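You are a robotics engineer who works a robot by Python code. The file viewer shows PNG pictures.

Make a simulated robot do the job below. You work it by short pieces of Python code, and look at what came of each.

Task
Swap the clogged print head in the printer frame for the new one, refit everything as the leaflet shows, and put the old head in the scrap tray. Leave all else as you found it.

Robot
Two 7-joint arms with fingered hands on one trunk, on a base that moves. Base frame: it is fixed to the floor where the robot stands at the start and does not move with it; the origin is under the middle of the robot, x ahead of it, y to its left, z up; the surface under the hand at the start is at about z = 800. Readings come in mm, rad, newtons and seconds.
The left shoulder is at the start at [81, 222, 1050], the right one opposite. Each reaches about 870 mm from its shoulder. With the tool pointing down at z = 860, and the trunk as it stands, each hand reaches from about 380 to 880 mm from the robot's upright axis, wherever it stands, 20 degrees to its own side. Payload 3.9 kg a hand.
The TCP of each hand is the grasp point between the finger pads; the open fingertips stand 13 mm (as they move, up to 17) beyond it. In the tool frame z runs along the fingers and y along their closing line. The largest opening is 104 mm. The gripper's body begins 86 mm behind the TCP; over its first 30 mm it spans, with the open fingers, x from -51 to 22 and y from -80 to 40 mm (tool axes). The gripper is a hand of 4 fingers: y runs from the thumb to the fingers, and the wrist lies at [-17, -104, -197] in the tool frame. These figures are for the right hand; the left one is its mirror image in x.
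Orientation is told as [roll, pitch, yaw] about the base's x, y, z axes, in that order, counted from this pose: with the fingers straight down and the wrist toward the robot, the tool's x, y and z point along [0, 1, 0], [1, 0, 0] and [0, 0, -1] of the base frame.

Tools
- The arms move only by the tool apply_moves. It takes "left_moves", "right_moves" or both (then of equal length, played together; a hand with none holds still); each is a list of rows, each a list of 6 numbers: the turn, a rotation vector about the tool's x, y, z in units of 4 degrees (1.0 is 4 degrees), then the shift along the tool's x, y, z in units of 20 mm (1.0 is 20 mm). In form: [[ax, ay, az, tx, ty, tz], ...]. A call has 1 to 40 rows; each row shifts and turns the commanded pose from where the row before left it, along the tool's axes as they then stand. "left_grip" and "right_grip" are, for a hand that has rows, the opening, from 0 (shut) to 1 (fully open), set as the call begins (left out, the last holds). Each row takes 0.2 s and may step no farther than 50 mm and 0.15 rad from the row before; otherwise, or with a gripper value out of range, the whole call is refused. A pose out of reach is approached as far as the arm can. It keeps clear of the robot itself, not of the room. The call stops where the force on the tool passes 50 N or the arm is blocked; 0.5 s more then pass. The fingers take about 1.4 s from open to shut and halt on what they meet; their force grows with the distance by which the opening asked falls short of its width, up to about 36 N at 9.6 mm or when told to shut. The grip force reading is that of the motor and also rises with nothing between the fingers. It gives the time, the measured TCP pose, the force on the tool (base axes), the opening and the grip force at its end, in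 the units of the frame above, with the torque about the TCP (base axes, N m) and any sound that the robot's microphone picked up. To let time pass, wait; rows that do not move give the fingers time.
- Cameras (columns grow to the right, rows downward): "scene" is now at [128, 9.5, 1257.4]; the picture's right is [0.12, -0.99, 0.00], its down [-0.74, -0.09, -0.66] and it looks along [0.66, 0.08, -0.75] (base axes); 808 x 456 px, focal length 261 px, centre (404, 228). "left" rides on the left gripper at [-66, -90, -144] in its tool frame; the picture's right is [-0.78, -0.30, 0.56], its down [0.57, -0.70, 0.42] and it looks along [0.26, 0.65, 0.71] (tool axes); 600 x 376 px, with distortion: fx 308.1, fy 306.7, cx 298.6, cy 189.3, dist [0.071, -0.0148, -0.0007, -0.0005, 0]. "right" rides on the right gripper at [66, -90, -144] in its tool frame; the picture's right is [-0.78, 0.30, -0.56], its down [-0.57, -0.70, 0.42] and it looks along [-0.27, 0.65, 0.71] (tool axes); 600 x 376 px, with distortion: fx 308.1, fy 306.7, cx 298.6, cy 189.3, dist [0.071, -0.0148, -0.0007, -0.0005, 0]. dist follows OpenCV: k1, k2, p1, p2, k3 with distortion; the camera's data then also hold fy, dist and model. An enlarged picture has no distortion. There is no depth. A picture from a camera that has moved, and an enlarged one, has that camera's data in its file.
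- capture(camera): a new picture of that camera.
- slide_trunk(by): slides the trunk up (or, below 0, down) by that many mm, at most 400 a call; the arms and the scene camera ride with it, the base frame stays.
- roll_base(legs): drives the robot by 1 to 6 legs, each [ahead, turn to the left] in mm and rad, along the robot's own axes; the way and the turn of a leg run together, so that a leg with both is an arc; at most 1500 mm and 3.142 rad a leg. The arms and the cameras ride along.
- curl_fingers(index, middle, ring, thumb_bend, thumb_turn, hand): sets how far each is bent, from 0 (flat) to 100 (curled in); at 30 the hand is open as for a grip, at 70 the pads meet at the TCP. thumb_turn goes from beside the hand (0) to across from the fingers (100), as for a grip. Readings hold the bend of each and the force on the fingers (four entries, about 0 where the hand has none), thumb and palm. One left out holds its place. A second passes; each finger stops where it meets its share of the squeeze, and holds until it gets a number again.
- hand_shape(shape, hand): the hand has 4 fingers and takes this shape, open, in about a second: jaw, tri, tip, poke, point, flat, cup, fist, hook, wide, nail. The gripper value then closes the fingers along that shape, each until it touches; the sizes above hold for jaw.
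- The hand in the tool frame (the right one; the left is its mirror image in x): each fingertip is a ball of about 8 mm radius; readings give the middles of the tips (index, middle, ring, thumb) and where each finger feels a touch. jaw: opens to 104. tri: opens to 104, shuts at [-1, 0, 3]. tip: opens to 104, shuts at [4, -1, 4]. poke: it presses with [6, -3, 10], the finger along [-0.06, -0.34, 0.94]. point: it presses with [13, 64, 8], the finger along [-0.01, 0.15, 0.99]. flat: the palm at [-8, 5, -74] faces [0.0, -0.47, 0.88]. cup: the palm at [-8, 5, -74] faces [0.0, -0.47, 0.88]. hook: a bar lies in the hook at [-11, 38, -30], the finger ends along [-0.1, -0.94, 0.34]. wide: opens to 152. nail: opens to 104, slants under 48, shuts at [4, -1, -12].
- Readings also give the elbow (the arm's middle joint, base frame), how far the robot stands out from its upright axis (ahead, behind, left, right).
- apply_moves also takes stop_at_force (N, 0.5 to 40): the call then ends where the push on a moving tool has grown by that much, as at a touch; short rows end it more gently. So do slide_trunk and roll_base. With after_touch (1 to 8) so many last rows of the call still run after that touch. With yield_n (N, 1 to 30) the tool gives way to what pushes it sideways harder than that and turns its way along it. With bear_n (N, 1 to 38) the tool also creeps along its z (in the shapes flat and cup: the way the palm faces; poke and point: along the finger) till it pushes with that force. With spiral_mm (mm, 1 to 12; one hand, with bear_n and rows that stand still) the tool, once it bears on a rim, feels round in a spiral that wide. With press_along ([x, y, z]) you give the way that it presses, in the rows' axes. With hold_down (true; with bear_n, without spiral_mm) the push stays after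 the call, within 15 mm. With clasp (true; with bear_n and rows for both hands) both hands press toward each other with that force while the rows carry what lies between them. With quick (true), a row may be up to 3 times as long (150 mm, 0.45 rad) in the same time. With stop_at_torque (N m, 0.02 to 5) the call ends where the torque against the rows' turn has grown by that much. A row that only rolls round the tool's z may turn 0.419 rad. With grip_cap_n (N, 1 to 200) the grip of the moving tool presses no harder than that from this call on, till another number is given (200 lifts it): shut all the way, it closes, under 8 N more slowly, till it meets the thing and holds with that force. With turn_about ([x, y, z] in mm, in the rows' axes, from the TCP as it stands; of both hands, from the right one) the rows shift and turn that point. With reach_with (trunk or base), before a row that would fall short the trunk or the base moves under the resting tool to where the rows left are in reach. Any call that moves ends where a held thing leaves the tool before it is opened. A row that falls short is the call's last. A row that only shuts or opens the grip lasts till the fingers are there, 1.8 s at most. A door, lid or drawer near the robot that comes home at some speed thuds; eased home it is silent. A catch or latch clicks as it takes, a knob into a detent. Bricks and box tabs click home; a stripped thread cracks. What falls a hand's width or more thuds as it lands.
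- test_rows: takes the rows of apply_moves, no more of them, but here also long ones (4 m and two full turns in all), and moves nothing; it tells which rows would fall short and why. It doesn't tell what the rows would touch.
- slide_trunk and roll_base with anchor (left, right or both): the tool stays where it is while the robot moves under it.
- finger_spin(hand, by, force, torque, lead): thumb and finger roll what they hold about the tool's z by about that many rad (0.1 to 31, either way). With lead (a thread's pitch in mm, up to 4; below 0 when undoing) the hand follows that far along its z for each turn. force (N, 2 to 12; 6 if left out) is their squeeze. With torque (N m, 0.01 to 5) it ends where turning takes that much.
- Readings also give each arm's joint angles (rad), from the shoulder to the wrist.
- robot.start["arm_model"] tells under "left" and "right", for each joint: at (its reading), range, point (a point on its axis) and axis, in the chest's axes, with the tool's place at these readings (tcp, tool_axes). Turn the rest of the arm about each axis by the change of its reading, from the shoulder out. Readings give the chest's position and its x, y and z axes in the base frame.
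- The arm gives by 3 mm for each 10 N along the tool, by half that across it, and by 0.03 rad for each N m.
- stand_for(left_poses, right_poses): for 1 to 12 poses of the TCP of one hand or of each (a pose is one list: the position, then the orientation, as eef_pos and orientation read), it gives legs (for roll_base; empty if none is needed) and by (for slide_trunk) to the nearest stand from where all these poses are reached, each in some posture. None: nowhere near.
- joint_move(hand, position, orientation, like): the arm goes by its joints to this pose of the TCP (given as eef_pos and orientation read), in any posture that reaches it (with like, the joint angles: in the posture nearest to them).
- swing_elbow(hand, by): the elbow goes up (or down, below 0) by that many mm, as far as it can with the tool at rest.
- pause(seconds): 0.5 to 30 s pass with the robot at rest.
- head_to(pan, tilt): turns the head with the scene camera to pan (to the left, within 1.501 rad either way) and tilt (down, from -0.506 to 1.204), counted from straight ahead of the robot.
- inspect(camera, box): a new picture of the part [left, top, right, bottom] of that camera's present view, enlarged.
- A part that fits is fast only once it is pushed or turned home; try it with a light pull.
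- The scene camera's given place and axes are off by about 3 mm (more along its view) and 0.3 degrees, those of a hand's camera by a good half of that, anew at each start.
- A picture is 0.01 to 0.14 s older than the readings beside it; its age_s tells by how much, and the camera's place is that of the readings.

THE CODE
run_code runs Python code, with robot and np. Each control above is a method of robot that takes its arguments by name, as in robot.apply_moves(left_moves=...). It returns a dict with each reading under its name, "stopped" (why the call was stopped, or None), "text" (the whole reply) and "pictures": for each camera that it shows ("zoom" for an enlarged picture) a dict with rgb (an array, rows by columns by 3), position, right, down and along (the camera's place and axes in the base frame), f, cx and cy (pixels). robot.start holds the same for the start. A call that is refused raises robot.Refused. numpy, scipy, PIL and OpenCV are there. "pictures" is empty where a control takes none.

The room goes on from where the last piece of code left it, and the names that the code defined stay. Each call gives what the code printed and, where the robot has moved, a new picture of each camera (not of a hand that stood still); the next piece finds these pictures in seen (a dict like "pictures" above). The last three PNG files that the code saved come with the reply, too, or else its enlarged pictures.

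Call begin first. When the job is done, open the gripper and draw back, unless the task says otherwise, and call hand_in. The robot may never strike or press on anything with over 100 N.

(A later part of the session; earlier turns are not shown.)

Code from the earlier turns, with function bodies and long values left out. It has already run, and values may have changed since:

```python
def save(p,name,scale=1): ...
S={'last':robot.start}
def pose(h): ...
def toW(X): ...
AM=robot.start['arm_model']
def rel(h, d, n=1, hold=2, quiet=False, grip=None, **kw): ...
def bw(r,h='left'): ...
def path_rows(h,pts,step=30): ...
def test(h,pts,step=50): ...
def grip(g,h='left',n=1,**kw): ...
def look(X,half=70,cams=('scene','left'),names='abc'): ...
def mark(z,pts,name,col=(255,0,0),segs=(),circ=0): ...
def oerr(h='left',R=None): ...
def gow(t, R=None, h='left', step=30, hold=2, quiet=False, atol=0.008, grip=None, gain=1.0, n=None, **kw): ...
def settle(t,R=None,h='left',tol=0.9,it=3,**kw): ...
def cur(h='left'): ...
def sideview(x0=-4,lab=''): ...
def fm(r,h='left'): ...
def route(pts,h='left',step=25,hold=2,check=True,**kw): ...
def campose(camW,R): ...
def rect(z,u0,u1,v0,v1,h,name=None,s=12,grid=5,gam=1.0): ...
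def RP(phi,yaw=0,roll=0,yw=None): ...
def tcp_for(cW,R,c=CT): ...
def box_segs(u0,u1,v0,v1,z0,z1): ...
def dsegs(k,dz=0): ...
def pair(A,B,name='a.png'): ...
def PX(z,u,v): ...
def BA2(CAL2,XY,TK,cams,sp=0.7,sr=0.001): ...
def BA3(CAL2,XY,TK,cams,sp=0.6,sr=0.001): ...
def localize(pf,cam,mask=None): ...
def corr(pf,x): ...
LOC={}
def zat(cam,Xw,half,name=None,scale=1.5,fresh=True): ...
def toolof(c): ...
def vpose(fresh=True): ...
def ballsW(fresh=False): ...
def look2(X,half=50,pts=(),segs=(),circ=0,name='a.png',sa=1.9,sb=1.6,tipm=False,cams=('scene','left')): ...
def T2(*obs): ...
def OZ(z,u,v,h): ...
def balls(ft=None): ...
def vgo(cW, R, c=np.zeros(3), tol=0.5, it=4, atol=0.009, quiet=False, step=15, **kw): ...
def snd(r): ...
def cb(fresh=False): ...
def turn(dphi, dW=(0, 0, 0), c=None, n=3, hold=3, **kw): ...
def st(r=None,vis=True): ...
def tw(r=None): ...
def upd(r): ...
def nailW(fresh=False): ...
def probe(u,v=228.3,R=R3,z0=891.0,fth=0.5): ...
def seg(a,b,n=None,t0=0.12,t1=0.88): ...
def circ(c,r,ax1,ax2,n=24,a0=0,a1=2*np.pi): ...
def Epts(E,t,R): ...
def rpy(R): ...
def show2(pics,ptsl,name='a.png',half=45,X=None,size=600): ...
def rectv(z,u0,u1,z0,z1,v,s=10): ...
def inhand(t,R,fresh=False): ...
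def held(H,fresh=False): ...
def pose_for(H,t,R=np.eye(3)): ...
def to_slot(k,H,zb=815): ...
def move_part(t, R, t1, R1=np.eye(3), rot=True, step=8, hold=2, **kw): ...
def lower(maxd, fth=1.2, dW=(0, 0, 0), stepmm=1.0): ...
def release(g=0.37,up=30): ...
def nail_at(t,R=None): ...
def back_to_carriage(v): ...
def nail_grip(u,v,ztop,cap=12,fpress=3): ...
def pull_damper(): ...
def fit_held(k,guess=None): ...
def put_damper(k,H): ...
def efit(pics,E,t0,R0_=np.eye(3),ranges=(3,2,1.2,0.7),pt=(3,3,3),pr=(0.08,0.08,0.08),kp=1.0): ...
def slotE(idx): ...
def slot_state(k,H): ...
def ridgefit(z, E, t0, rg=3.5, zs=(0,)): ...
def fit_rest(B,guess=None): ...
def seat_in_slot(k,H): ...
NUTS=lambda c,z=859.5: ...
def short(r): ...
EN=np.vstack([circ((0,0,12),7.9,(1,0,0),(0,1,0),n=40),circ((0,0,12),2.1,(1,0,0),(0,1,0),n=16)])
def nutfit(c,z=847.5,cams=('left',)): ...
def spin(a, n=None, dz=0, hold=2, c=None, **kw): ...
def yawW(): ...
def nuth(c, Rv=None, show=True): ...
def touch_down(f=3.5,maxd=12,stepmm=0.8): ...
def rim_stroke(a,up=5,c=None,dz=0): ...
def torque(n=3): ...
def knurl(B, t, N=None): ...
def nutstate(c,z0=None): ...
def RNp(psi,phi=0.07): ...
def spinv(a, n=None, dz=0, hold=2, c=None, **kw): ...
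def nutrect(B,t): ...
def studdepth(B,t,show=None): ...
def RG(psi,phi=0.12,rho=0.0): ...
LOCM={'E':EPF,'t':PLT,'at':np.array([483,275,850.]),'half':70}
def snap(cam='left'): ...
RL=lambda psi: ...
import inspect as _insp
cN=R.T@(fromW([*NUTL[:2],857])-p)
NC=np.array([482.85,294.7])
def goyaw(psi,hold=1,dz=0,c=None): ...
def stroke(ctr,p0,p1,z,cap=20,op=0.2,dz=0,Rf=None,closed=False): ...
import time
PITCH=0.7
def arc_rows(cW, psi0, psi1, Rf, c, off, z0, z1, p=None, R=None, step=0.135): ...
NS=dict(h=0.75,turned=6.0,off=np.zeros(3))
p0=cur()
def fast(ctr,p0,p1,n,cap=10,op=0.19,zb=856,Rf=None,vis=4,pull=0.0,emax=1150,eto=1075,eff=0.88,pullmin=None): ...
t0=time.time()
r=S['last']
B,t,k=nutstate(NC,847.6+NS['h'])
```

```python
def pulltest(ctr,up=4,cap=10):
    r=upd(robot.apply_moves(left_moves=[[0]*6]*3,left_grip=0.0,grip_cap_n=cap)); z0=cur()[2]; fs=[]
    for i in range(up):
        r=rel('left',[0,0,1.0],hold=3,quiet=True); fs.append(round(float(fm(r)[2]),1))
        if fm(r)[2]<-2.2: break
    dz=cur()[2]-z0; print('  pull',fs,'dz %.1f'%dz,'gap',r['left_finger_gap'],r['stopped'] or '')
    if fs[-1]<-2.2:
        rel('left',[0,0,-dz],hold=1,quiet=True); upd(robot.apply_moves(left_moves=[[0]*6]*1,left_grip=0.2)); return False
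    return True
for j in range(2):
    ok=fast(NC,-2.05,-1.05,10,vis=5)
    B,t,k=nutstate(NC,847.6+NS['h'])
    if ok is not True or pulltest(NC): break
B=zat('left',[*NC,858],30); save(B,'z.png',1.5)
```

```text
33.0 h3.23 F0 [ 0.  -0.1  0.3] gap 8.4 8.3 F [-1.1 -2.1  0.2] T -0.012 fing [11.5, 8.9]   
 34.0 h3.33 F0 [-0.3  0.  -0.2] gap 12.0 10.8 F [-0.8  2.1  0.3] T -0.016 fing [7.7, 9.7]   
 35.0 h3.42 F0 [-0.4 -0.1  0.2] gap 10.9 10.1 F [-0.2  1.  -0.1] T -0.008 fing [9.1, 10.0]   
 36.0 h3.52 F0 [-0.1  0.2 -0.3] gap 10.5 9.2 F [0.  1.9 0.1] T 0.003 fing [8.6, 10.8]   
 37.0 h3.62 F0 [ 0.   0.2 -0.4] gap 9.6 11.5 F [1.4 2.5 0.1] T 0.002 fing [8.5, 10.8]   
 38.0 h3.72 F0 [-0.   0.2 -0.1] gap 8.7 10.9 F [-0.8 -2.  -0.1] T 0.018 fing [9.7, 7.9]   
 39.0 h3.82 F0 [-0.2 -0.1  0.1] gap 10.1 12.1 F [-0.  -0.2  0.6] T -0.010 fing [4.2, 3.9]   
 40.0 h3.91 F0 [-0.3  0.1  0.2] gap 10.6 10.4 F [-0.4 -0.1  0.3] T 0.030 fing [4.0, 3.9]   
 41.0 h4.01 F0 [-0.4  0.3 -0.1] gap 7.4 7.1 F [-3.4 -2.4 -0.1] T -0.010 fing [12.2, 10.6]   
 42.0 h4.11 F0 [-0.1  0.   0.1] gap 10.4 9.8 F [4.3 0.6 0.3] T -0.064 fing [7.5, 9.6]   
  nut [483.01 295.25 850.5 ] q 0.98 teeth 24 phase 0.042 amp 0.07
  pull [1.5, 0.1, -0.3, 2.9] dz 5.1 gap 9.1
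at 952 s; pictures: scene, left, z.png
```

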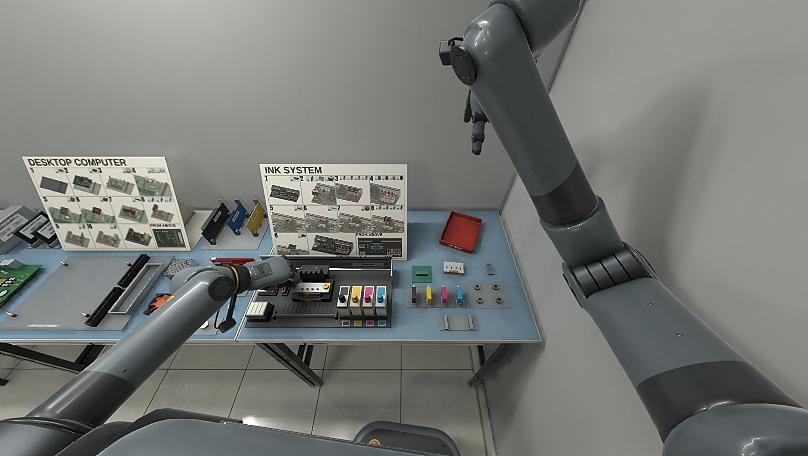

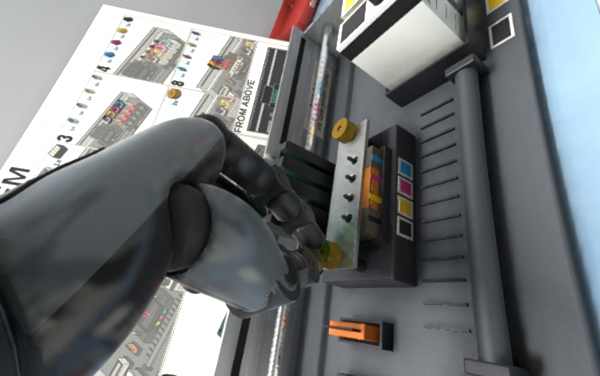

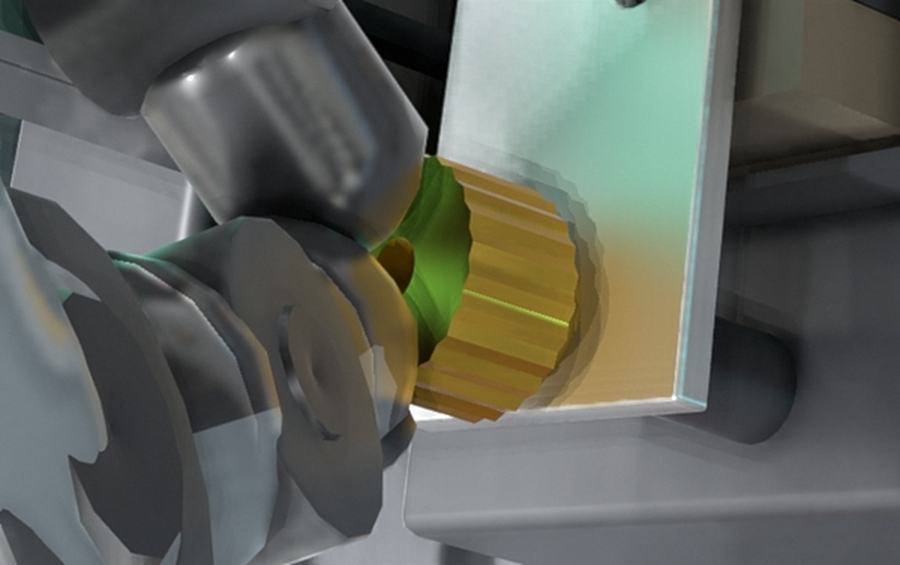

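```python
rel('left',[0,0,2],hold=1,quiet=True); grip(0.22,n=2)
B,t,k=nutstate(NC); NS['h']=2.8
vgo([*NC,862],RL(-1.3),c=cN,it=2,stop_at_force=5); vgo([*NC,857.5],RL(-1.3),c=cN,it=2,stop_at_force=5); st()
r=grip(0.0,n=3,grip_cap_n=8); st(r); tw(r)
B=zat('left',[*NC,858],30); save(B,'z.png',1.5)
```

```text
l t953.5 W [486.4 297.  872.5] o(mrad) [  308.  -177. -1049.] F [ 1.   0.4 -0.5] gap 24.4 gF 0.0   
  nut [483.11 295.57 850.34] q 1.00 teeth 24 phase 0.084 amp 0.07
vgo it 2 err [-0.19  0.98  0.98] ang [-1.  4.  0.] n -52 F [ 0.7  0.6 -0.2]
vgo it 2 err [-1.43  0.47  0.58] ang [-3.  2.  1.] n -63 F [-0.3  0.1  0. ]
   Fm [-0.  -0.   0.3] fing [0.0, 0.0] bend [62.0, 60.0] idx [484.5 274.6 859.6] th [482.1 314.3 855. ]  
l t959.2 W [486.1 295.  863.5] o(mrad) [  303.  -178. -1298.] F [0.1 0.4 1.7] gap 13.2 gF 7.8   
   Fm [0.1 0.1 0.9] fing [7.5, 6.2] bend [69.0, 64.0] idx [480.7 282.4 859.1] th [482.6 309.4 858.8]  
     touch [(0, array([482.7, 285.8, 855.5]), 'ang 61', 'side 3.5'), (3, array([481.9, 302.8, 856.8]), 'ang 71', 'side -6.6')]
at 959 s; pictures: scene, left, z.png
```

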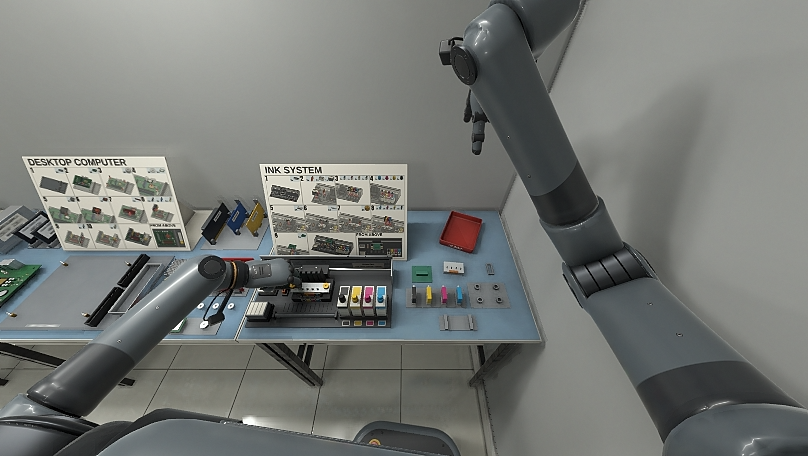

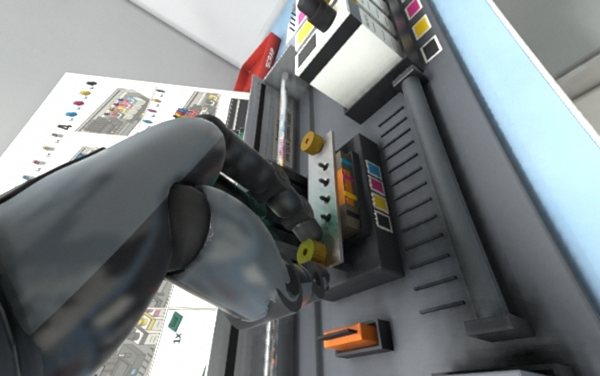

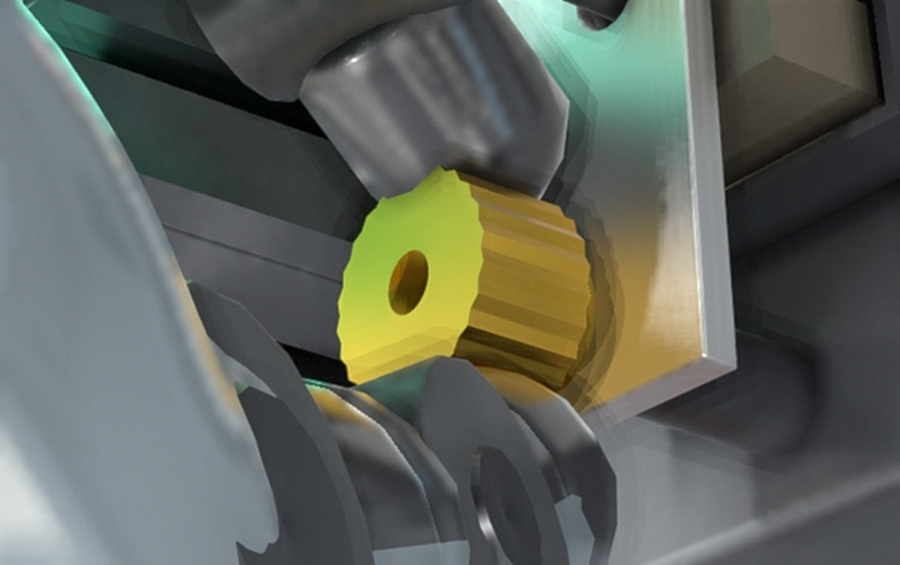

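```python
for i in range(6):
    r=rel('left',[0,0,1.0],hold=3,quiet=True); print(cur().round(1),fm(r).round(1),r['left_finger_gap'],r['stopped'],snd(r))
    if fm(r)[2]<-2.5: break
B,t,k=nutstate(NC); save(B,'z.png',1.5); st(); tw()
```

```text
[484.6 294.3 863.5] [ 0.1  0.8 -1.3] 14.2 None []
[484.4 293.9 864. ] [ 1.4  1.4 -3.1] 13.1 None []
  nut [483.04 295.14 849.73] q 0.77 teeth 15 phase 0.265 amp 0.05
   Fm [ 1.4  1.4 -3.1] fing [5.4, 6.9] bend [69.0, 64.0] idx [481.6 281.9 860.7] th [481.8 309.4 859.1]  
     touch [(0, array([481.9, 287.1, 859.5]), 'ang 72', 'side 5.3'), (3, array([481.7, 303.2, 858.3]), 'ang 83', 'side -6.2')]
at 962 s; pictures: scene, z.png
```

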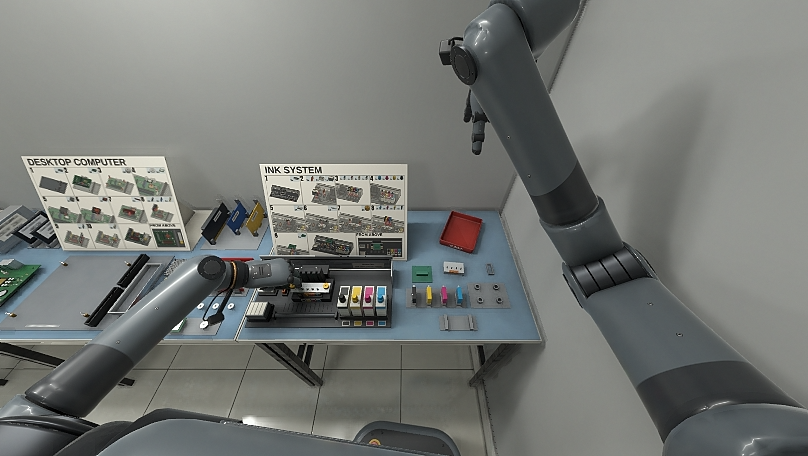

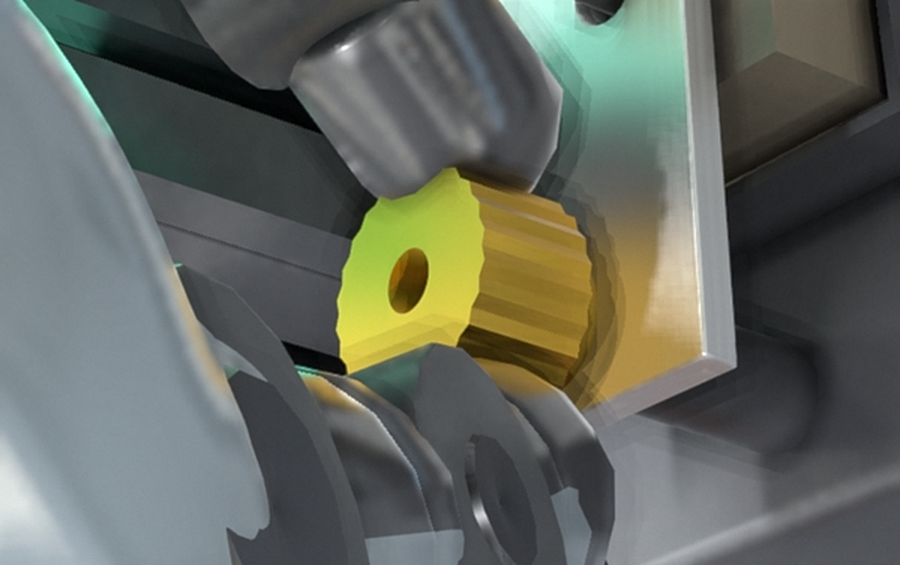

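```python
for i in range(3):
    r=spinv(0.1,n=1,hold=3,c=cN); print('yaw %.2f'%yawW(),cur().round(1),fm(r).round(1),r['left_finger_gap'],r['stopped'],snd(r))
for i in range(3):
    if fm(r)[2]<-2.5: break
    r=rel('left',[0,0,1.0],hold=3,quiet=True); print(cur().round(1),fm(r).round(1),r['left_finger_gap'],r['stopped'],snd(r))
B,t,k=nutstate(NC); save(B,'z.png',1.5); st(); tw()
```

```text
yaw -1.20 [484.2 294.  863.7] [ 1.2  1.4 -2.2] 13.1 None []
yaw -1.10 [484.4 294.2 864. ] [ 1.3  1.9 -2.4] 13.2 None []
yaw -1.00 [484.2 295.3 864. ] [1.  2.  0.4] 12.9 None []
[484.3 295.7 864.5] [ 0.1  1.7 -0.2] 11.8 None []
[484.7 294.2 866.7] [ 0.9  1.2 -0.6] 11.6 None []
[485.5 295.5 867.2] [ 0.4  1.1 -0.6] 12.8 None []
  nut [482.63 294.38 854.2 ] q 0.57 teeth 24 phase 0.153 amp 0.05
   Fm [ 0.4  1.1 -0.6] fing [2.7, 3.5] bend [68.0, 64.0] idx [486.4 280.3 864.1] th [477.7 307.  862.1]  
     touch [(0, array([484.3, 286.1, 864.2]), 'ang -3', 'side 5.8'), (3, array([479.5, 301.4, 863.2]), 'ang -31', 'side -5.6')]
at 968 s; pictures: scene, left, z.png
```

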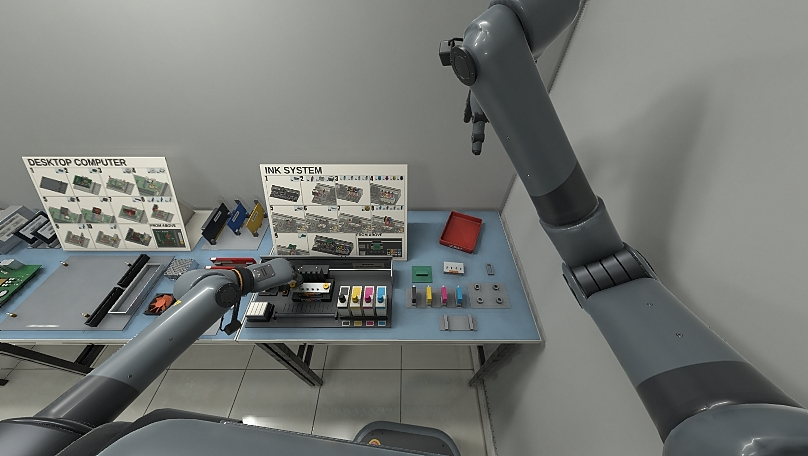

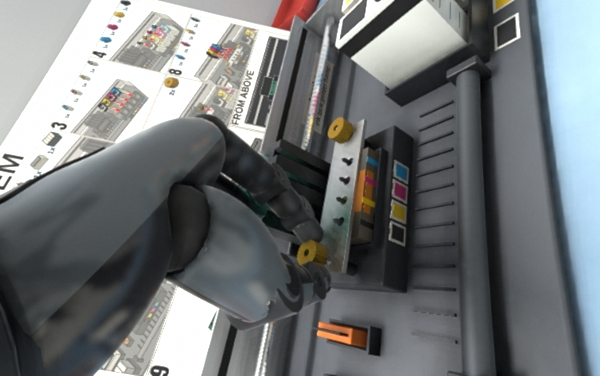

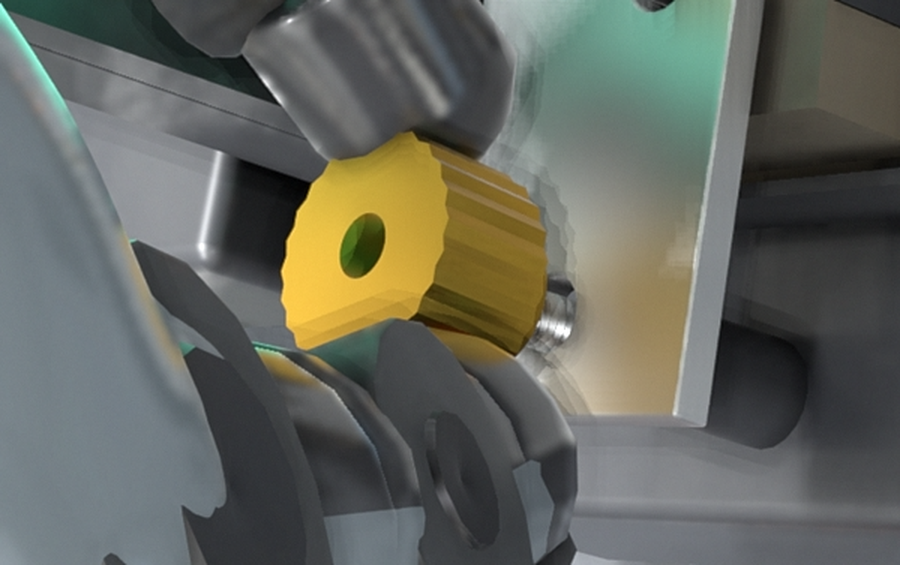

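```python
r=grip(0.0,n=2,grip_cap_n=7); st(r)
for i in range(4):
    r=rel('left',[0,0,2.0],hold=2,quiet=True); print(cur().round(1),fm(r).round(1),r['left_finger_gap'],r['stopped'],snd(r))
    if fm(r)[2]<-2.5: break
p,R=vpose(); c=toW(p+R@cN); B=zat('left',c,30)
t,Rn,q=efit([B],EN,c-[0,0,7],pt=(2,2,2),pr=(.15,.15,.001),ranges=(2.5,1.5,0.8,0.5)); print(t,rpy(Rn),q)
show2([B],[Epts(EN,t,Rn)],X=c,half=22); st(); tw()
```

```text
l t969.1 W [485.4 295.5 867.2] o(mrad) [  300.  -177. -1002.] F [ 0.2  0.9 -0.7] gap 12.7 gF 3.3   
   Fm [ 0.4  0.9 -0.1] fing [2.3, 3.1] bend [68.0, 64.0] idx [486.3 280.4 864.1] th [477.6 307.1 862.1]  
[485.1 293.9 870. ] [-0.3  1.6 -0.5] 12.8 None []
[486.1 292.8 872.5] [ 0.   0.5 -0. ] 10.6 None []
[485.5 293.1 873.6] [ 0.2 -0.2  0.1] 10.4 None []
[485.9 294.2 876.4] [ 0.2 -0.1  0.1] 10.4 None []
[483.09 292.69 863.04] [34. 84.  1.] 0.23214285714285715
   Fm [ 0.2 -0.1  0.1] fing [2.5, 2.6] bend [68.0, 66.0] idx [486.  280.2 872.7] th [477.3 306.9 870.7]  
     touch [(0, array([484.3, 286. , 871.6]), 'ang 34', 'side 5.8'), (3, array([480.9, 300.2, 870.1]), 'ang 10', 'side -6.6')]
at 972 s; pictures: scene, left, a.png
```

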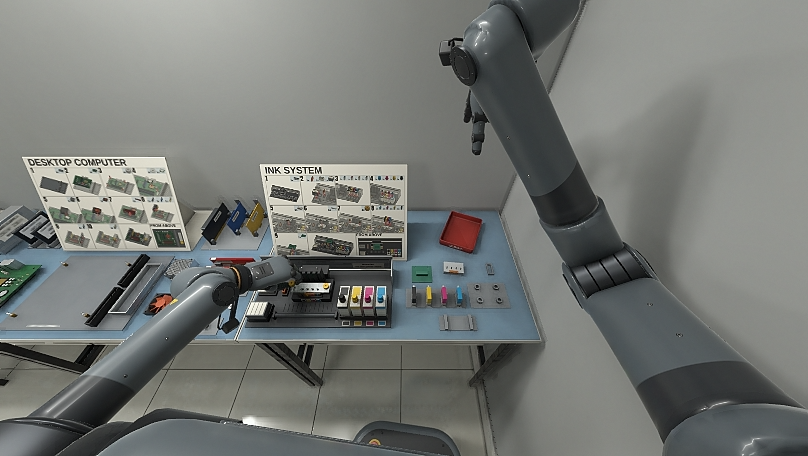

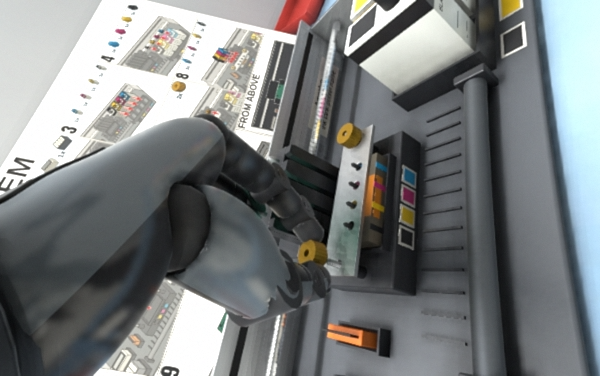

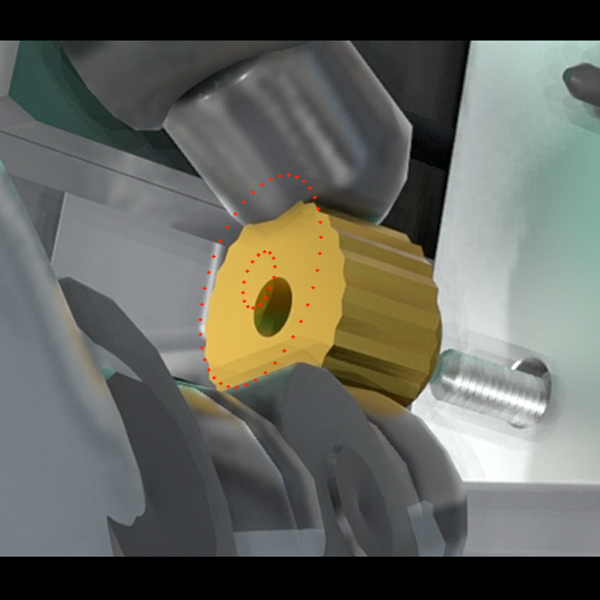

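```python
def fitnut(c=None,show='a.png',H=None):
    p,R=vpose(); c=toW(p+R@cN); B=zat('left',c,30,fresh=False); res=[]
    if H is not None: t0,R0n=held(H); res.append(efit([B],EN,t0,R0n,pt=(2,2,1),pr=(.15,.15,.001),ranges=(1.5,0.8,0.5)))
    for dx in (-2,0,2):
        for dy in (-2,0,2):
            for dz in (-10,-8,-6):
                res.append(efit([B],EN,c+[dx,dy,dz],pt=(1,1,1),pr=(.15,.15,.001),ranges=(1.5,0.8,0.5)))
    t,Rn,q=max(res,key=lambda o:o[2]); print('  nut',t.round(1),rpy(Rn),'q %.2f'%q,'rel',(t-c).round(1))
    if show: show2([B],[Epts(EN,t,Rn)],X=c,half=22,name=show)
    return t,Rn,q
rel('left',[0,0,20],n=4,hold=2)
t,Rn,q=fitnut(); HN=inhand(t,Rn)
A=zat('scene',[480,-250,802],90); save(A,'s.png',1.6)
```

```text
l t973.5 W [484.5 294.  895.7] o(mrad) [  300.  -177. -1002.] F [-1.  -0.7 -1.3] gap 10.4 gF 3.5   
  nut [483.6 295.4 882.3] [ 32. -62.  -1.] q 0.86 rel [-0.4  1.9 -8.6]
at 974 s; pictures: scene, left, a.png, s.png
```

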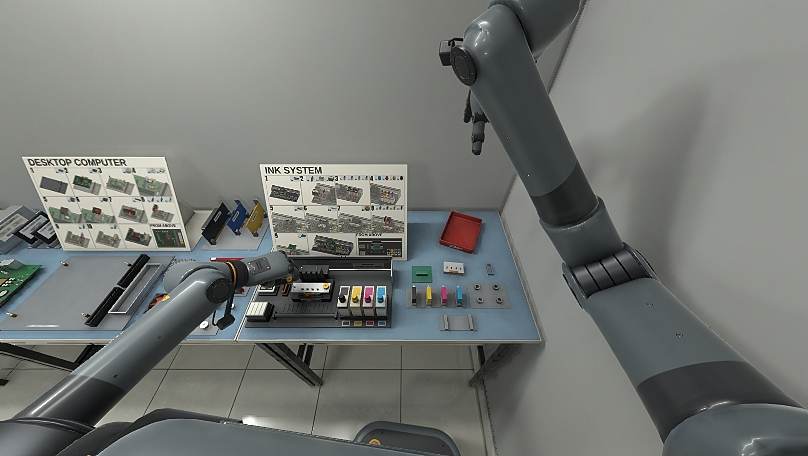

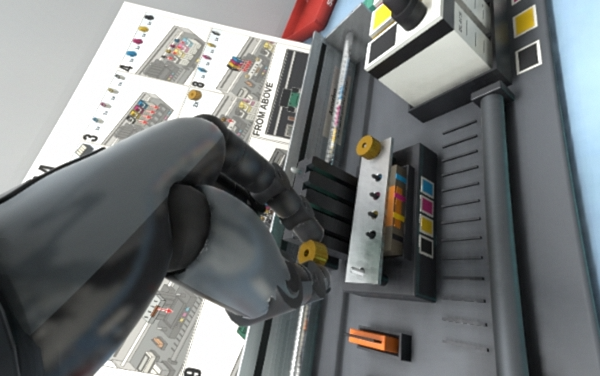

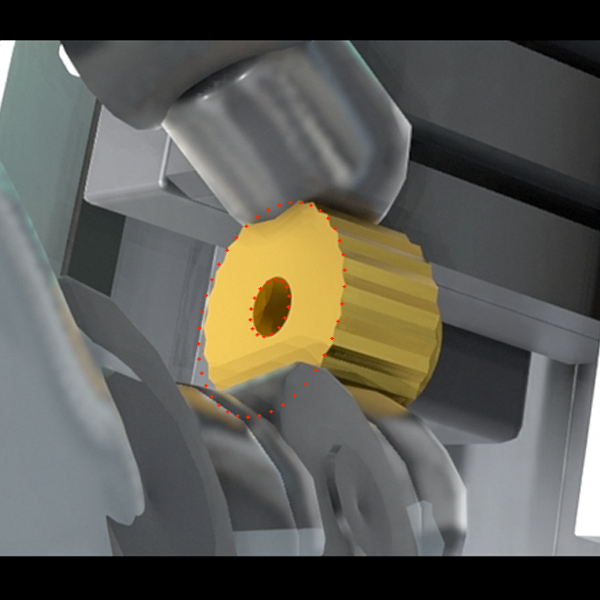

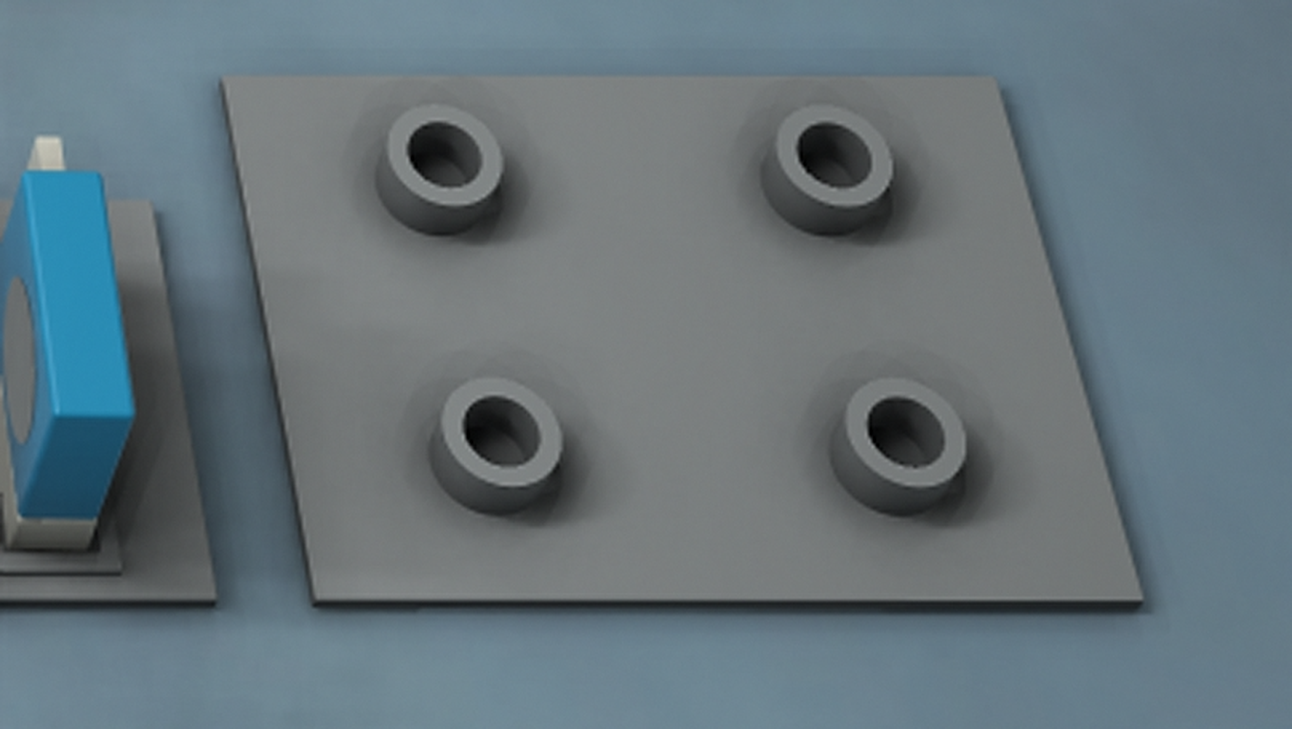

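```python
A=zat('scene',[570,-240,802],110); save(A,'s.png',1.6)
A2=zat('scene',[450,-80,802],260); save(A2,'s2.png',1.6)
A3=zat('scene',[480,330,820],220); save(A3,'s3.png',1.6)
```

```text
at 974 s; pictures: s.png, s2.png, s3.png
```

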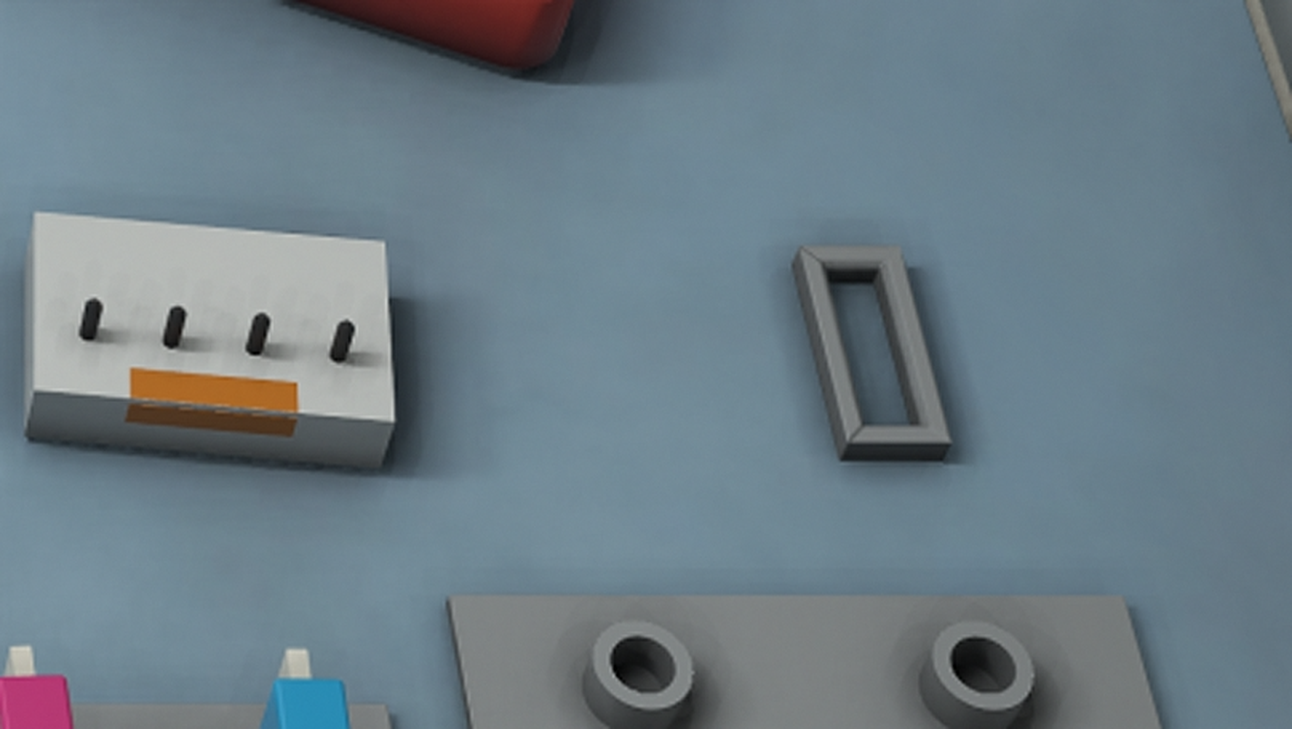

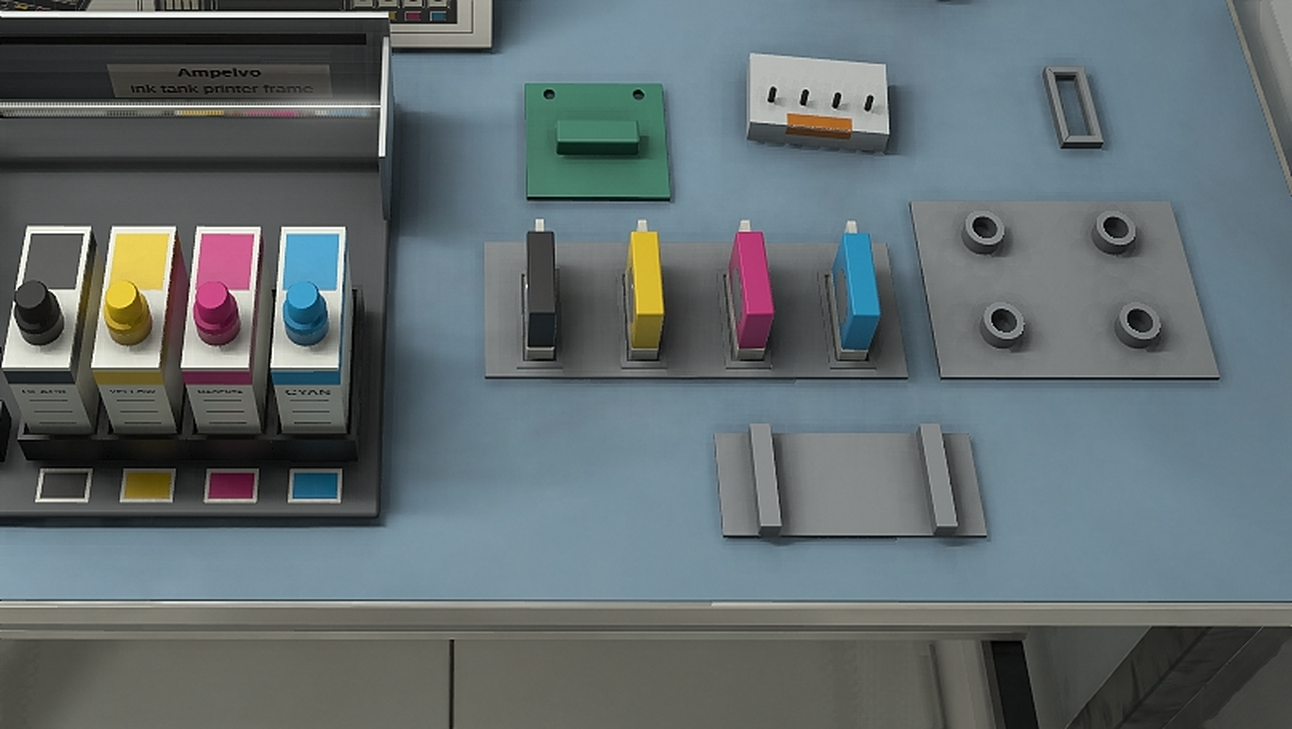

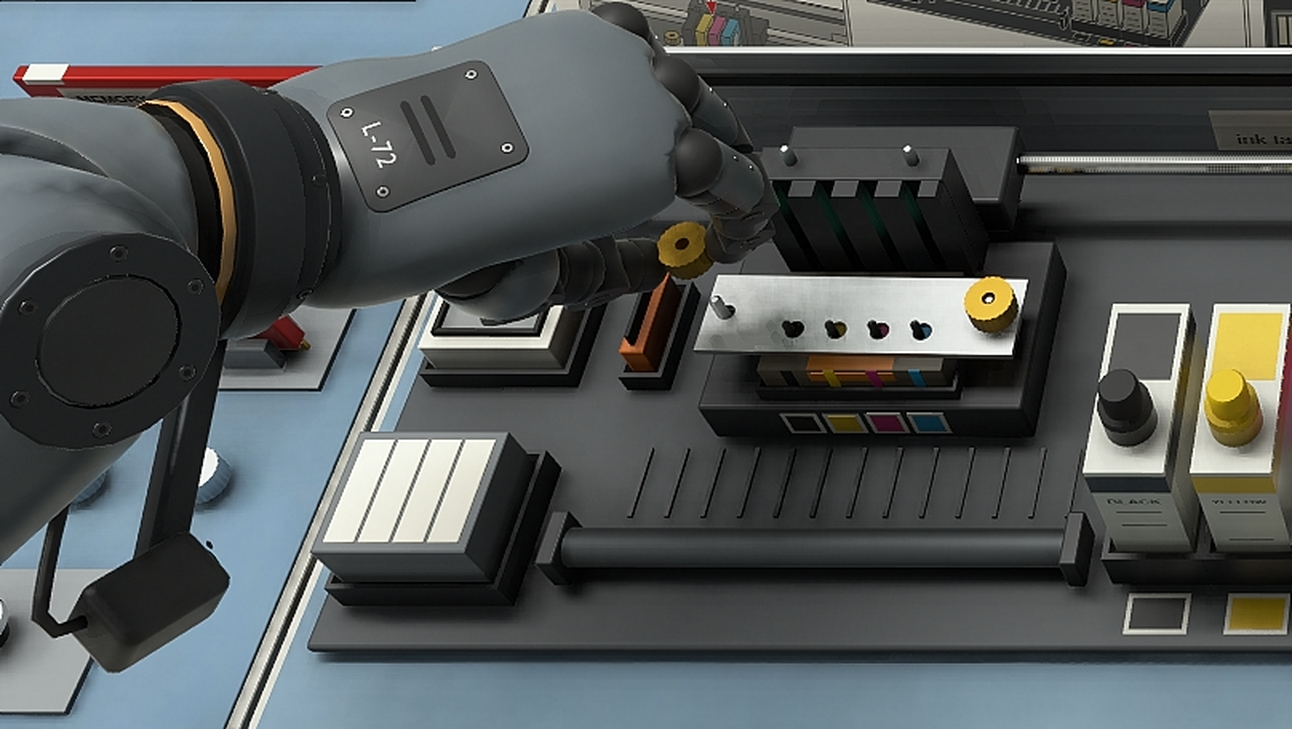

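```python
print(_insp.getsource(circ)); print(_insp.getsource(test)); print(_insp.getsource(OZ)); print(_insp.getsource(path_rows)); print(LOCM.keys())
ER=np.vstack([circ([0,0,0],8.0,36),circ([0,0,0],5.0,24)])
A=zat('scene',[490,-250,806],70)
for c0 in ([509,-225],[467,-225]):
    res=[efit([A],ER,[c0[0]+du,c0[1]+dv,810],pt=(3,3,0.01),pr=(1e-4,)*3,ranges=(2,1.2,0.7)) for du in (-4,0,4) for dv in (-4,0,4)]
    t,_,q=max(res,key=lambda o:o[2]); print(t.round(1),q)
show2([A],[Epts(ER,t,np.eye(3))],X=t,half=30)
for tgt in ([509,-225],[467,-225]):
    for psi in (-0.3,-0.6):
        R=RL(psi); pts=[([484,294,950],RL(-1.0)),([480,100,955],RL(-0.6)),([480,-60,930],R),(tcp_for([*tgt,880],R,cN),R),(tcp_for([*tgt,818],R,cN),R)]
        print(tgt,psi,test('left',pts)[:200])
```

```text
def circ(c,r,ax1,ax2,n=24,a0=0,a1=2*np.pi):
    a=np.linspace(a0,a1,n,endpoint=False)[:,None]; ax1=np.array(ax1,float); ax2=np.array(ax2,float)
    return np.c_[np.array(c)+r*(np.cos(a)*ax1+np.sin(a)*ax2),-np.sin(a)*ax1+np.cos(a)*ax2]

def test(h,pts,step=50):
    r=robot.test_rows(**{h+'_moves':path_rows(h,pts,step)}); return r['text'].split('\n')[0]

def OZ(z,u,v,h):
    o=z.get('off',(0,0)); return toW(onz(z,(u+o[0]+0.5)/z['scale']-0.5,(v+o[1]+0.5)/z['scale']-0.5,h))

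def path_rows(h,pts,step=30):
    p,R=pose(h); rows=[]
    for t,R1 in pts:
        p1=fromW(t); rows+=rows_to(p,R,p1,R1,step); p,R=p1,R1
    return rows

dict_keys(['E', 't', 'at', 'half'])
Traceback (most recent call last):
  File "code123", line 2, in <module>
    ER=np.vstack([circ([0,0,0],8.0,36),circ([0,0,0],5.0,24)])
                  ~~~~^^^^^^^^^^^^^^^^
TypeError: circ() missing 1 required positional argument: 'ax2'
at 974 s; pictures: none, as the robot has not moved
```

```python
X1,Y1=[1,0,0],[0,1,0]
ER=np.vstack([circ([0,0,0],8.0,X1,Y1,36),circ([0,0,0],5.0,X1,Y1,24)])
A=zat('scene',[490,-250,806],70); RING={}
for nm,c0 in (('rear',[509,-225]),('front',[467,-225])):
    res=[efit([A],ER,[c0[0]+du,c0[1]+dv,810],pt=(3,3,0.01),pr=(1e-4,)*3,ranges=(2,1.2,0.7)) for du in (-4,0,4) for dv in (-4,0,4)]
    t,_,q=max(res,key=lambda o:o[2]); print(t.round(1),q); RING[nm]=t
show2([A],[Epts(ER,t,np.eye(3))],X=t,half=30)
for tgt in ([509,-225],[467,-225]):
    for psi in (-0.3,-0.6):
        R=RL(psi); pts=[([484,294,950],RL(-1.0)),([480,100,955],RL(-0.6)),([480,-60,930],R),(tcp_for([*tgt,880],R,cN),R),(tcp_for([*tgt,818],R,cN),R)]
        print(tgt,psi,test('left',pts)[:200])
```

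```text
[ 508.3 -226.4  810. ] 1.0
[ 466.2 -226.4  810. ] 1.0
[509, -225] -0.3 every row is in reach
[509, -225] -0.6 every row is in reach
[467, -225] -0.3 every row is in reach
[467, -225] -0.6 every row is in reach
at 974 s; pictures: scene, a.png
```

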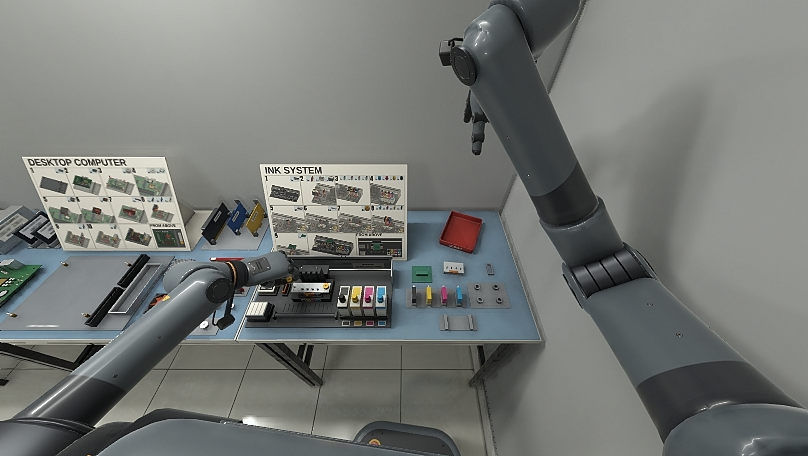

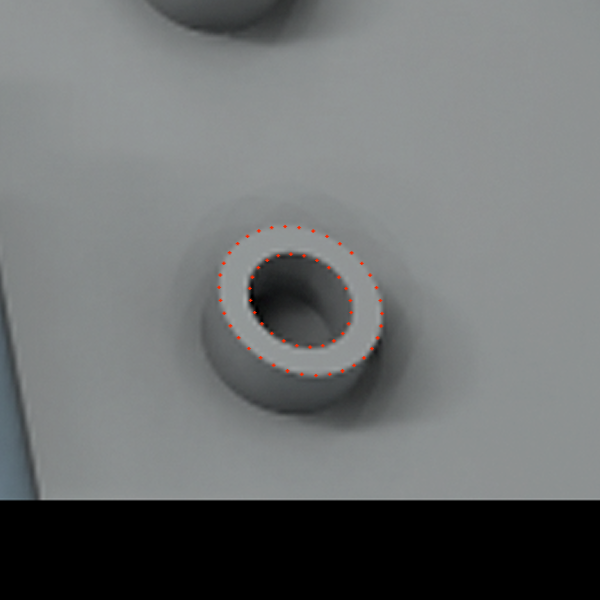

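```python
R=RL(-0.35)
route([([484,294,945],RL(-1.0)),([480,100,950],RL(-0.6)),([485,-60,925],R),([495,-130,895],R),(tcp_for([*RING['rear'][:2],850],R,cN),R)],step=20)
t,Rn,q=fitnut(H=HN,show='n.png'); print(LOC['left']['n'])
B=zat('left',RING['rear'],50); A=zat('scene',[490,-250,806],70)
for nm in RING:
    res=[efit([A,B],ER,RING[nm]+[du,dv,dz],pt=(3,3,3),pr=(1e-4,)*3,ranges=(2,1.2,0.7)) for du in (-2,2) for dv in (-2,2) for dz in (-2,0,2)]
    tt,_,q=max(res,key=lambda o:o[2]); print(nm,tt.round(1),q)
show2([A,B],[np.vstack([Epts(ER,RING[n],np.eye(3)) for n in RING])]*2,X=RING['rear'],half=55)
```

```text
l t980.9 W [ 511.6 -224.5  851.6] o(mrad) [ 303. -179. -347.] F [ 0.8  0.4 -0.3] gap 8.8 gF 3.8   
  elbow [252.7, 144.4, 1068.9] [0.696, -0.112, -1.295, 1.079, -0.258, -1.312, 1.236]
  nut [ 509.4 -226.6  840.4] [  0. -38.  -0.] q 0.80 rel [-2.4 -0.3 -8.8]
0
rear [ 506.6 -225.3  813.8] 0.7583333333333333
front [ 464.5 -225.3  813.5] 0.575
at 981 s; pictures: scene, left, n.png, a.png
```

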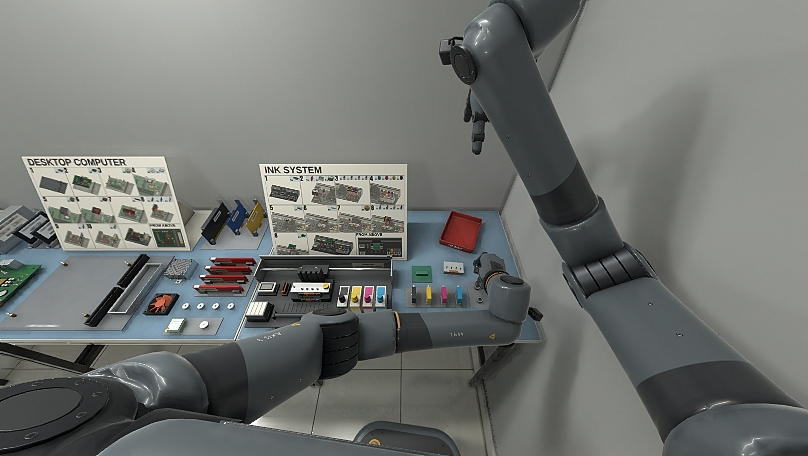

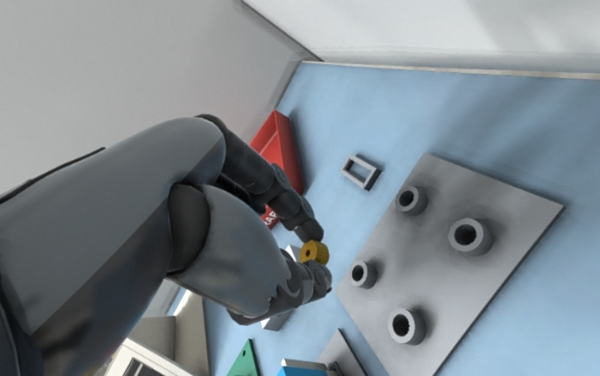

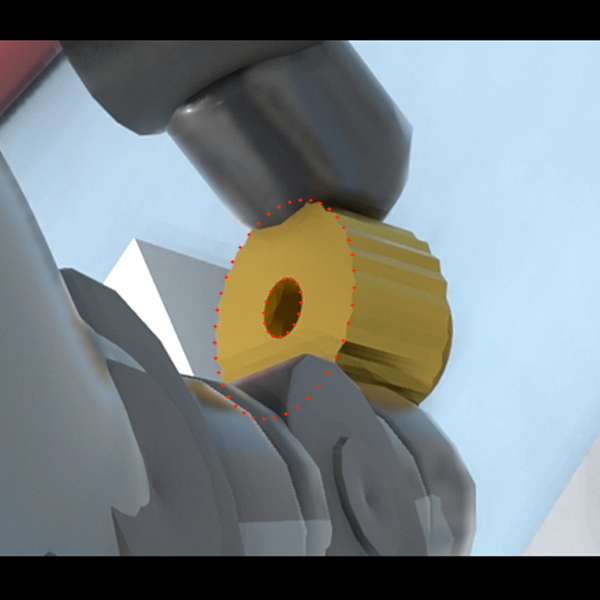

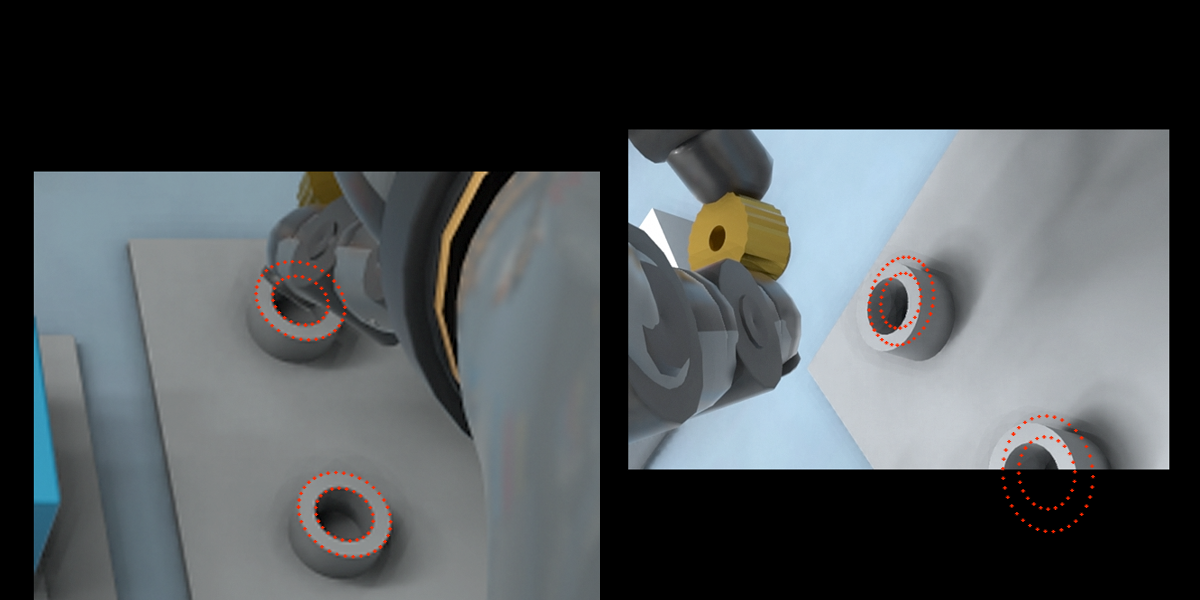

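```python
B=zat('left',[486,-250,812],62); out=[]
for z in (811,813,815):
    o=[]
    for c0 in ([506.6,-225.3],[464.5,-225.3],[506.6,-280],[464.5,-280]):
        res=[efit([B],ER,[c0[0]+du,c0[1]+dv,z],pt=(3,3,0.001),pr=(1e-4,)*3,ranges=(2,1.2,0.7)) for du in (-4,0,4) for dv in (-4,0,4)]
        tt,_,q=max(res,key=lambda o:o[2]); o.append(np.r_[tt,q])
    print(np.array(o).round(2).tolist()); out.append(np.array(o))
o=out[1]; show2([B],[np.vstack([Epts(ER,x[:3],np.eye(3)) for x in o])],X=[486,-250,812],half=60,size=800)
```

```text
[[509.26, -224.18, 811.0, 0.83], [466.95, -224.27, 811.0, 0.65], [509.3, -279.69, 811.0, 0.7], [466.92, -279.79, 811.0, 0.98]]
[[507.48, -225.04, 813.0, 0.8], [465.54, -225.03, 813.0, 0.65], [507.5, -279.85, 813.0, 0.7], [465.62, -279.89, 813.0, 0.98]]
[[505.64, -225.9, 815.0, 0.83], [464.21, -225.83, 815.0, 0.65], [505.68, -280.0, 815.0, 0.68], [464.34, -279.98, 815.0, 0.98]]
at 981 s; pictures: a.png
```

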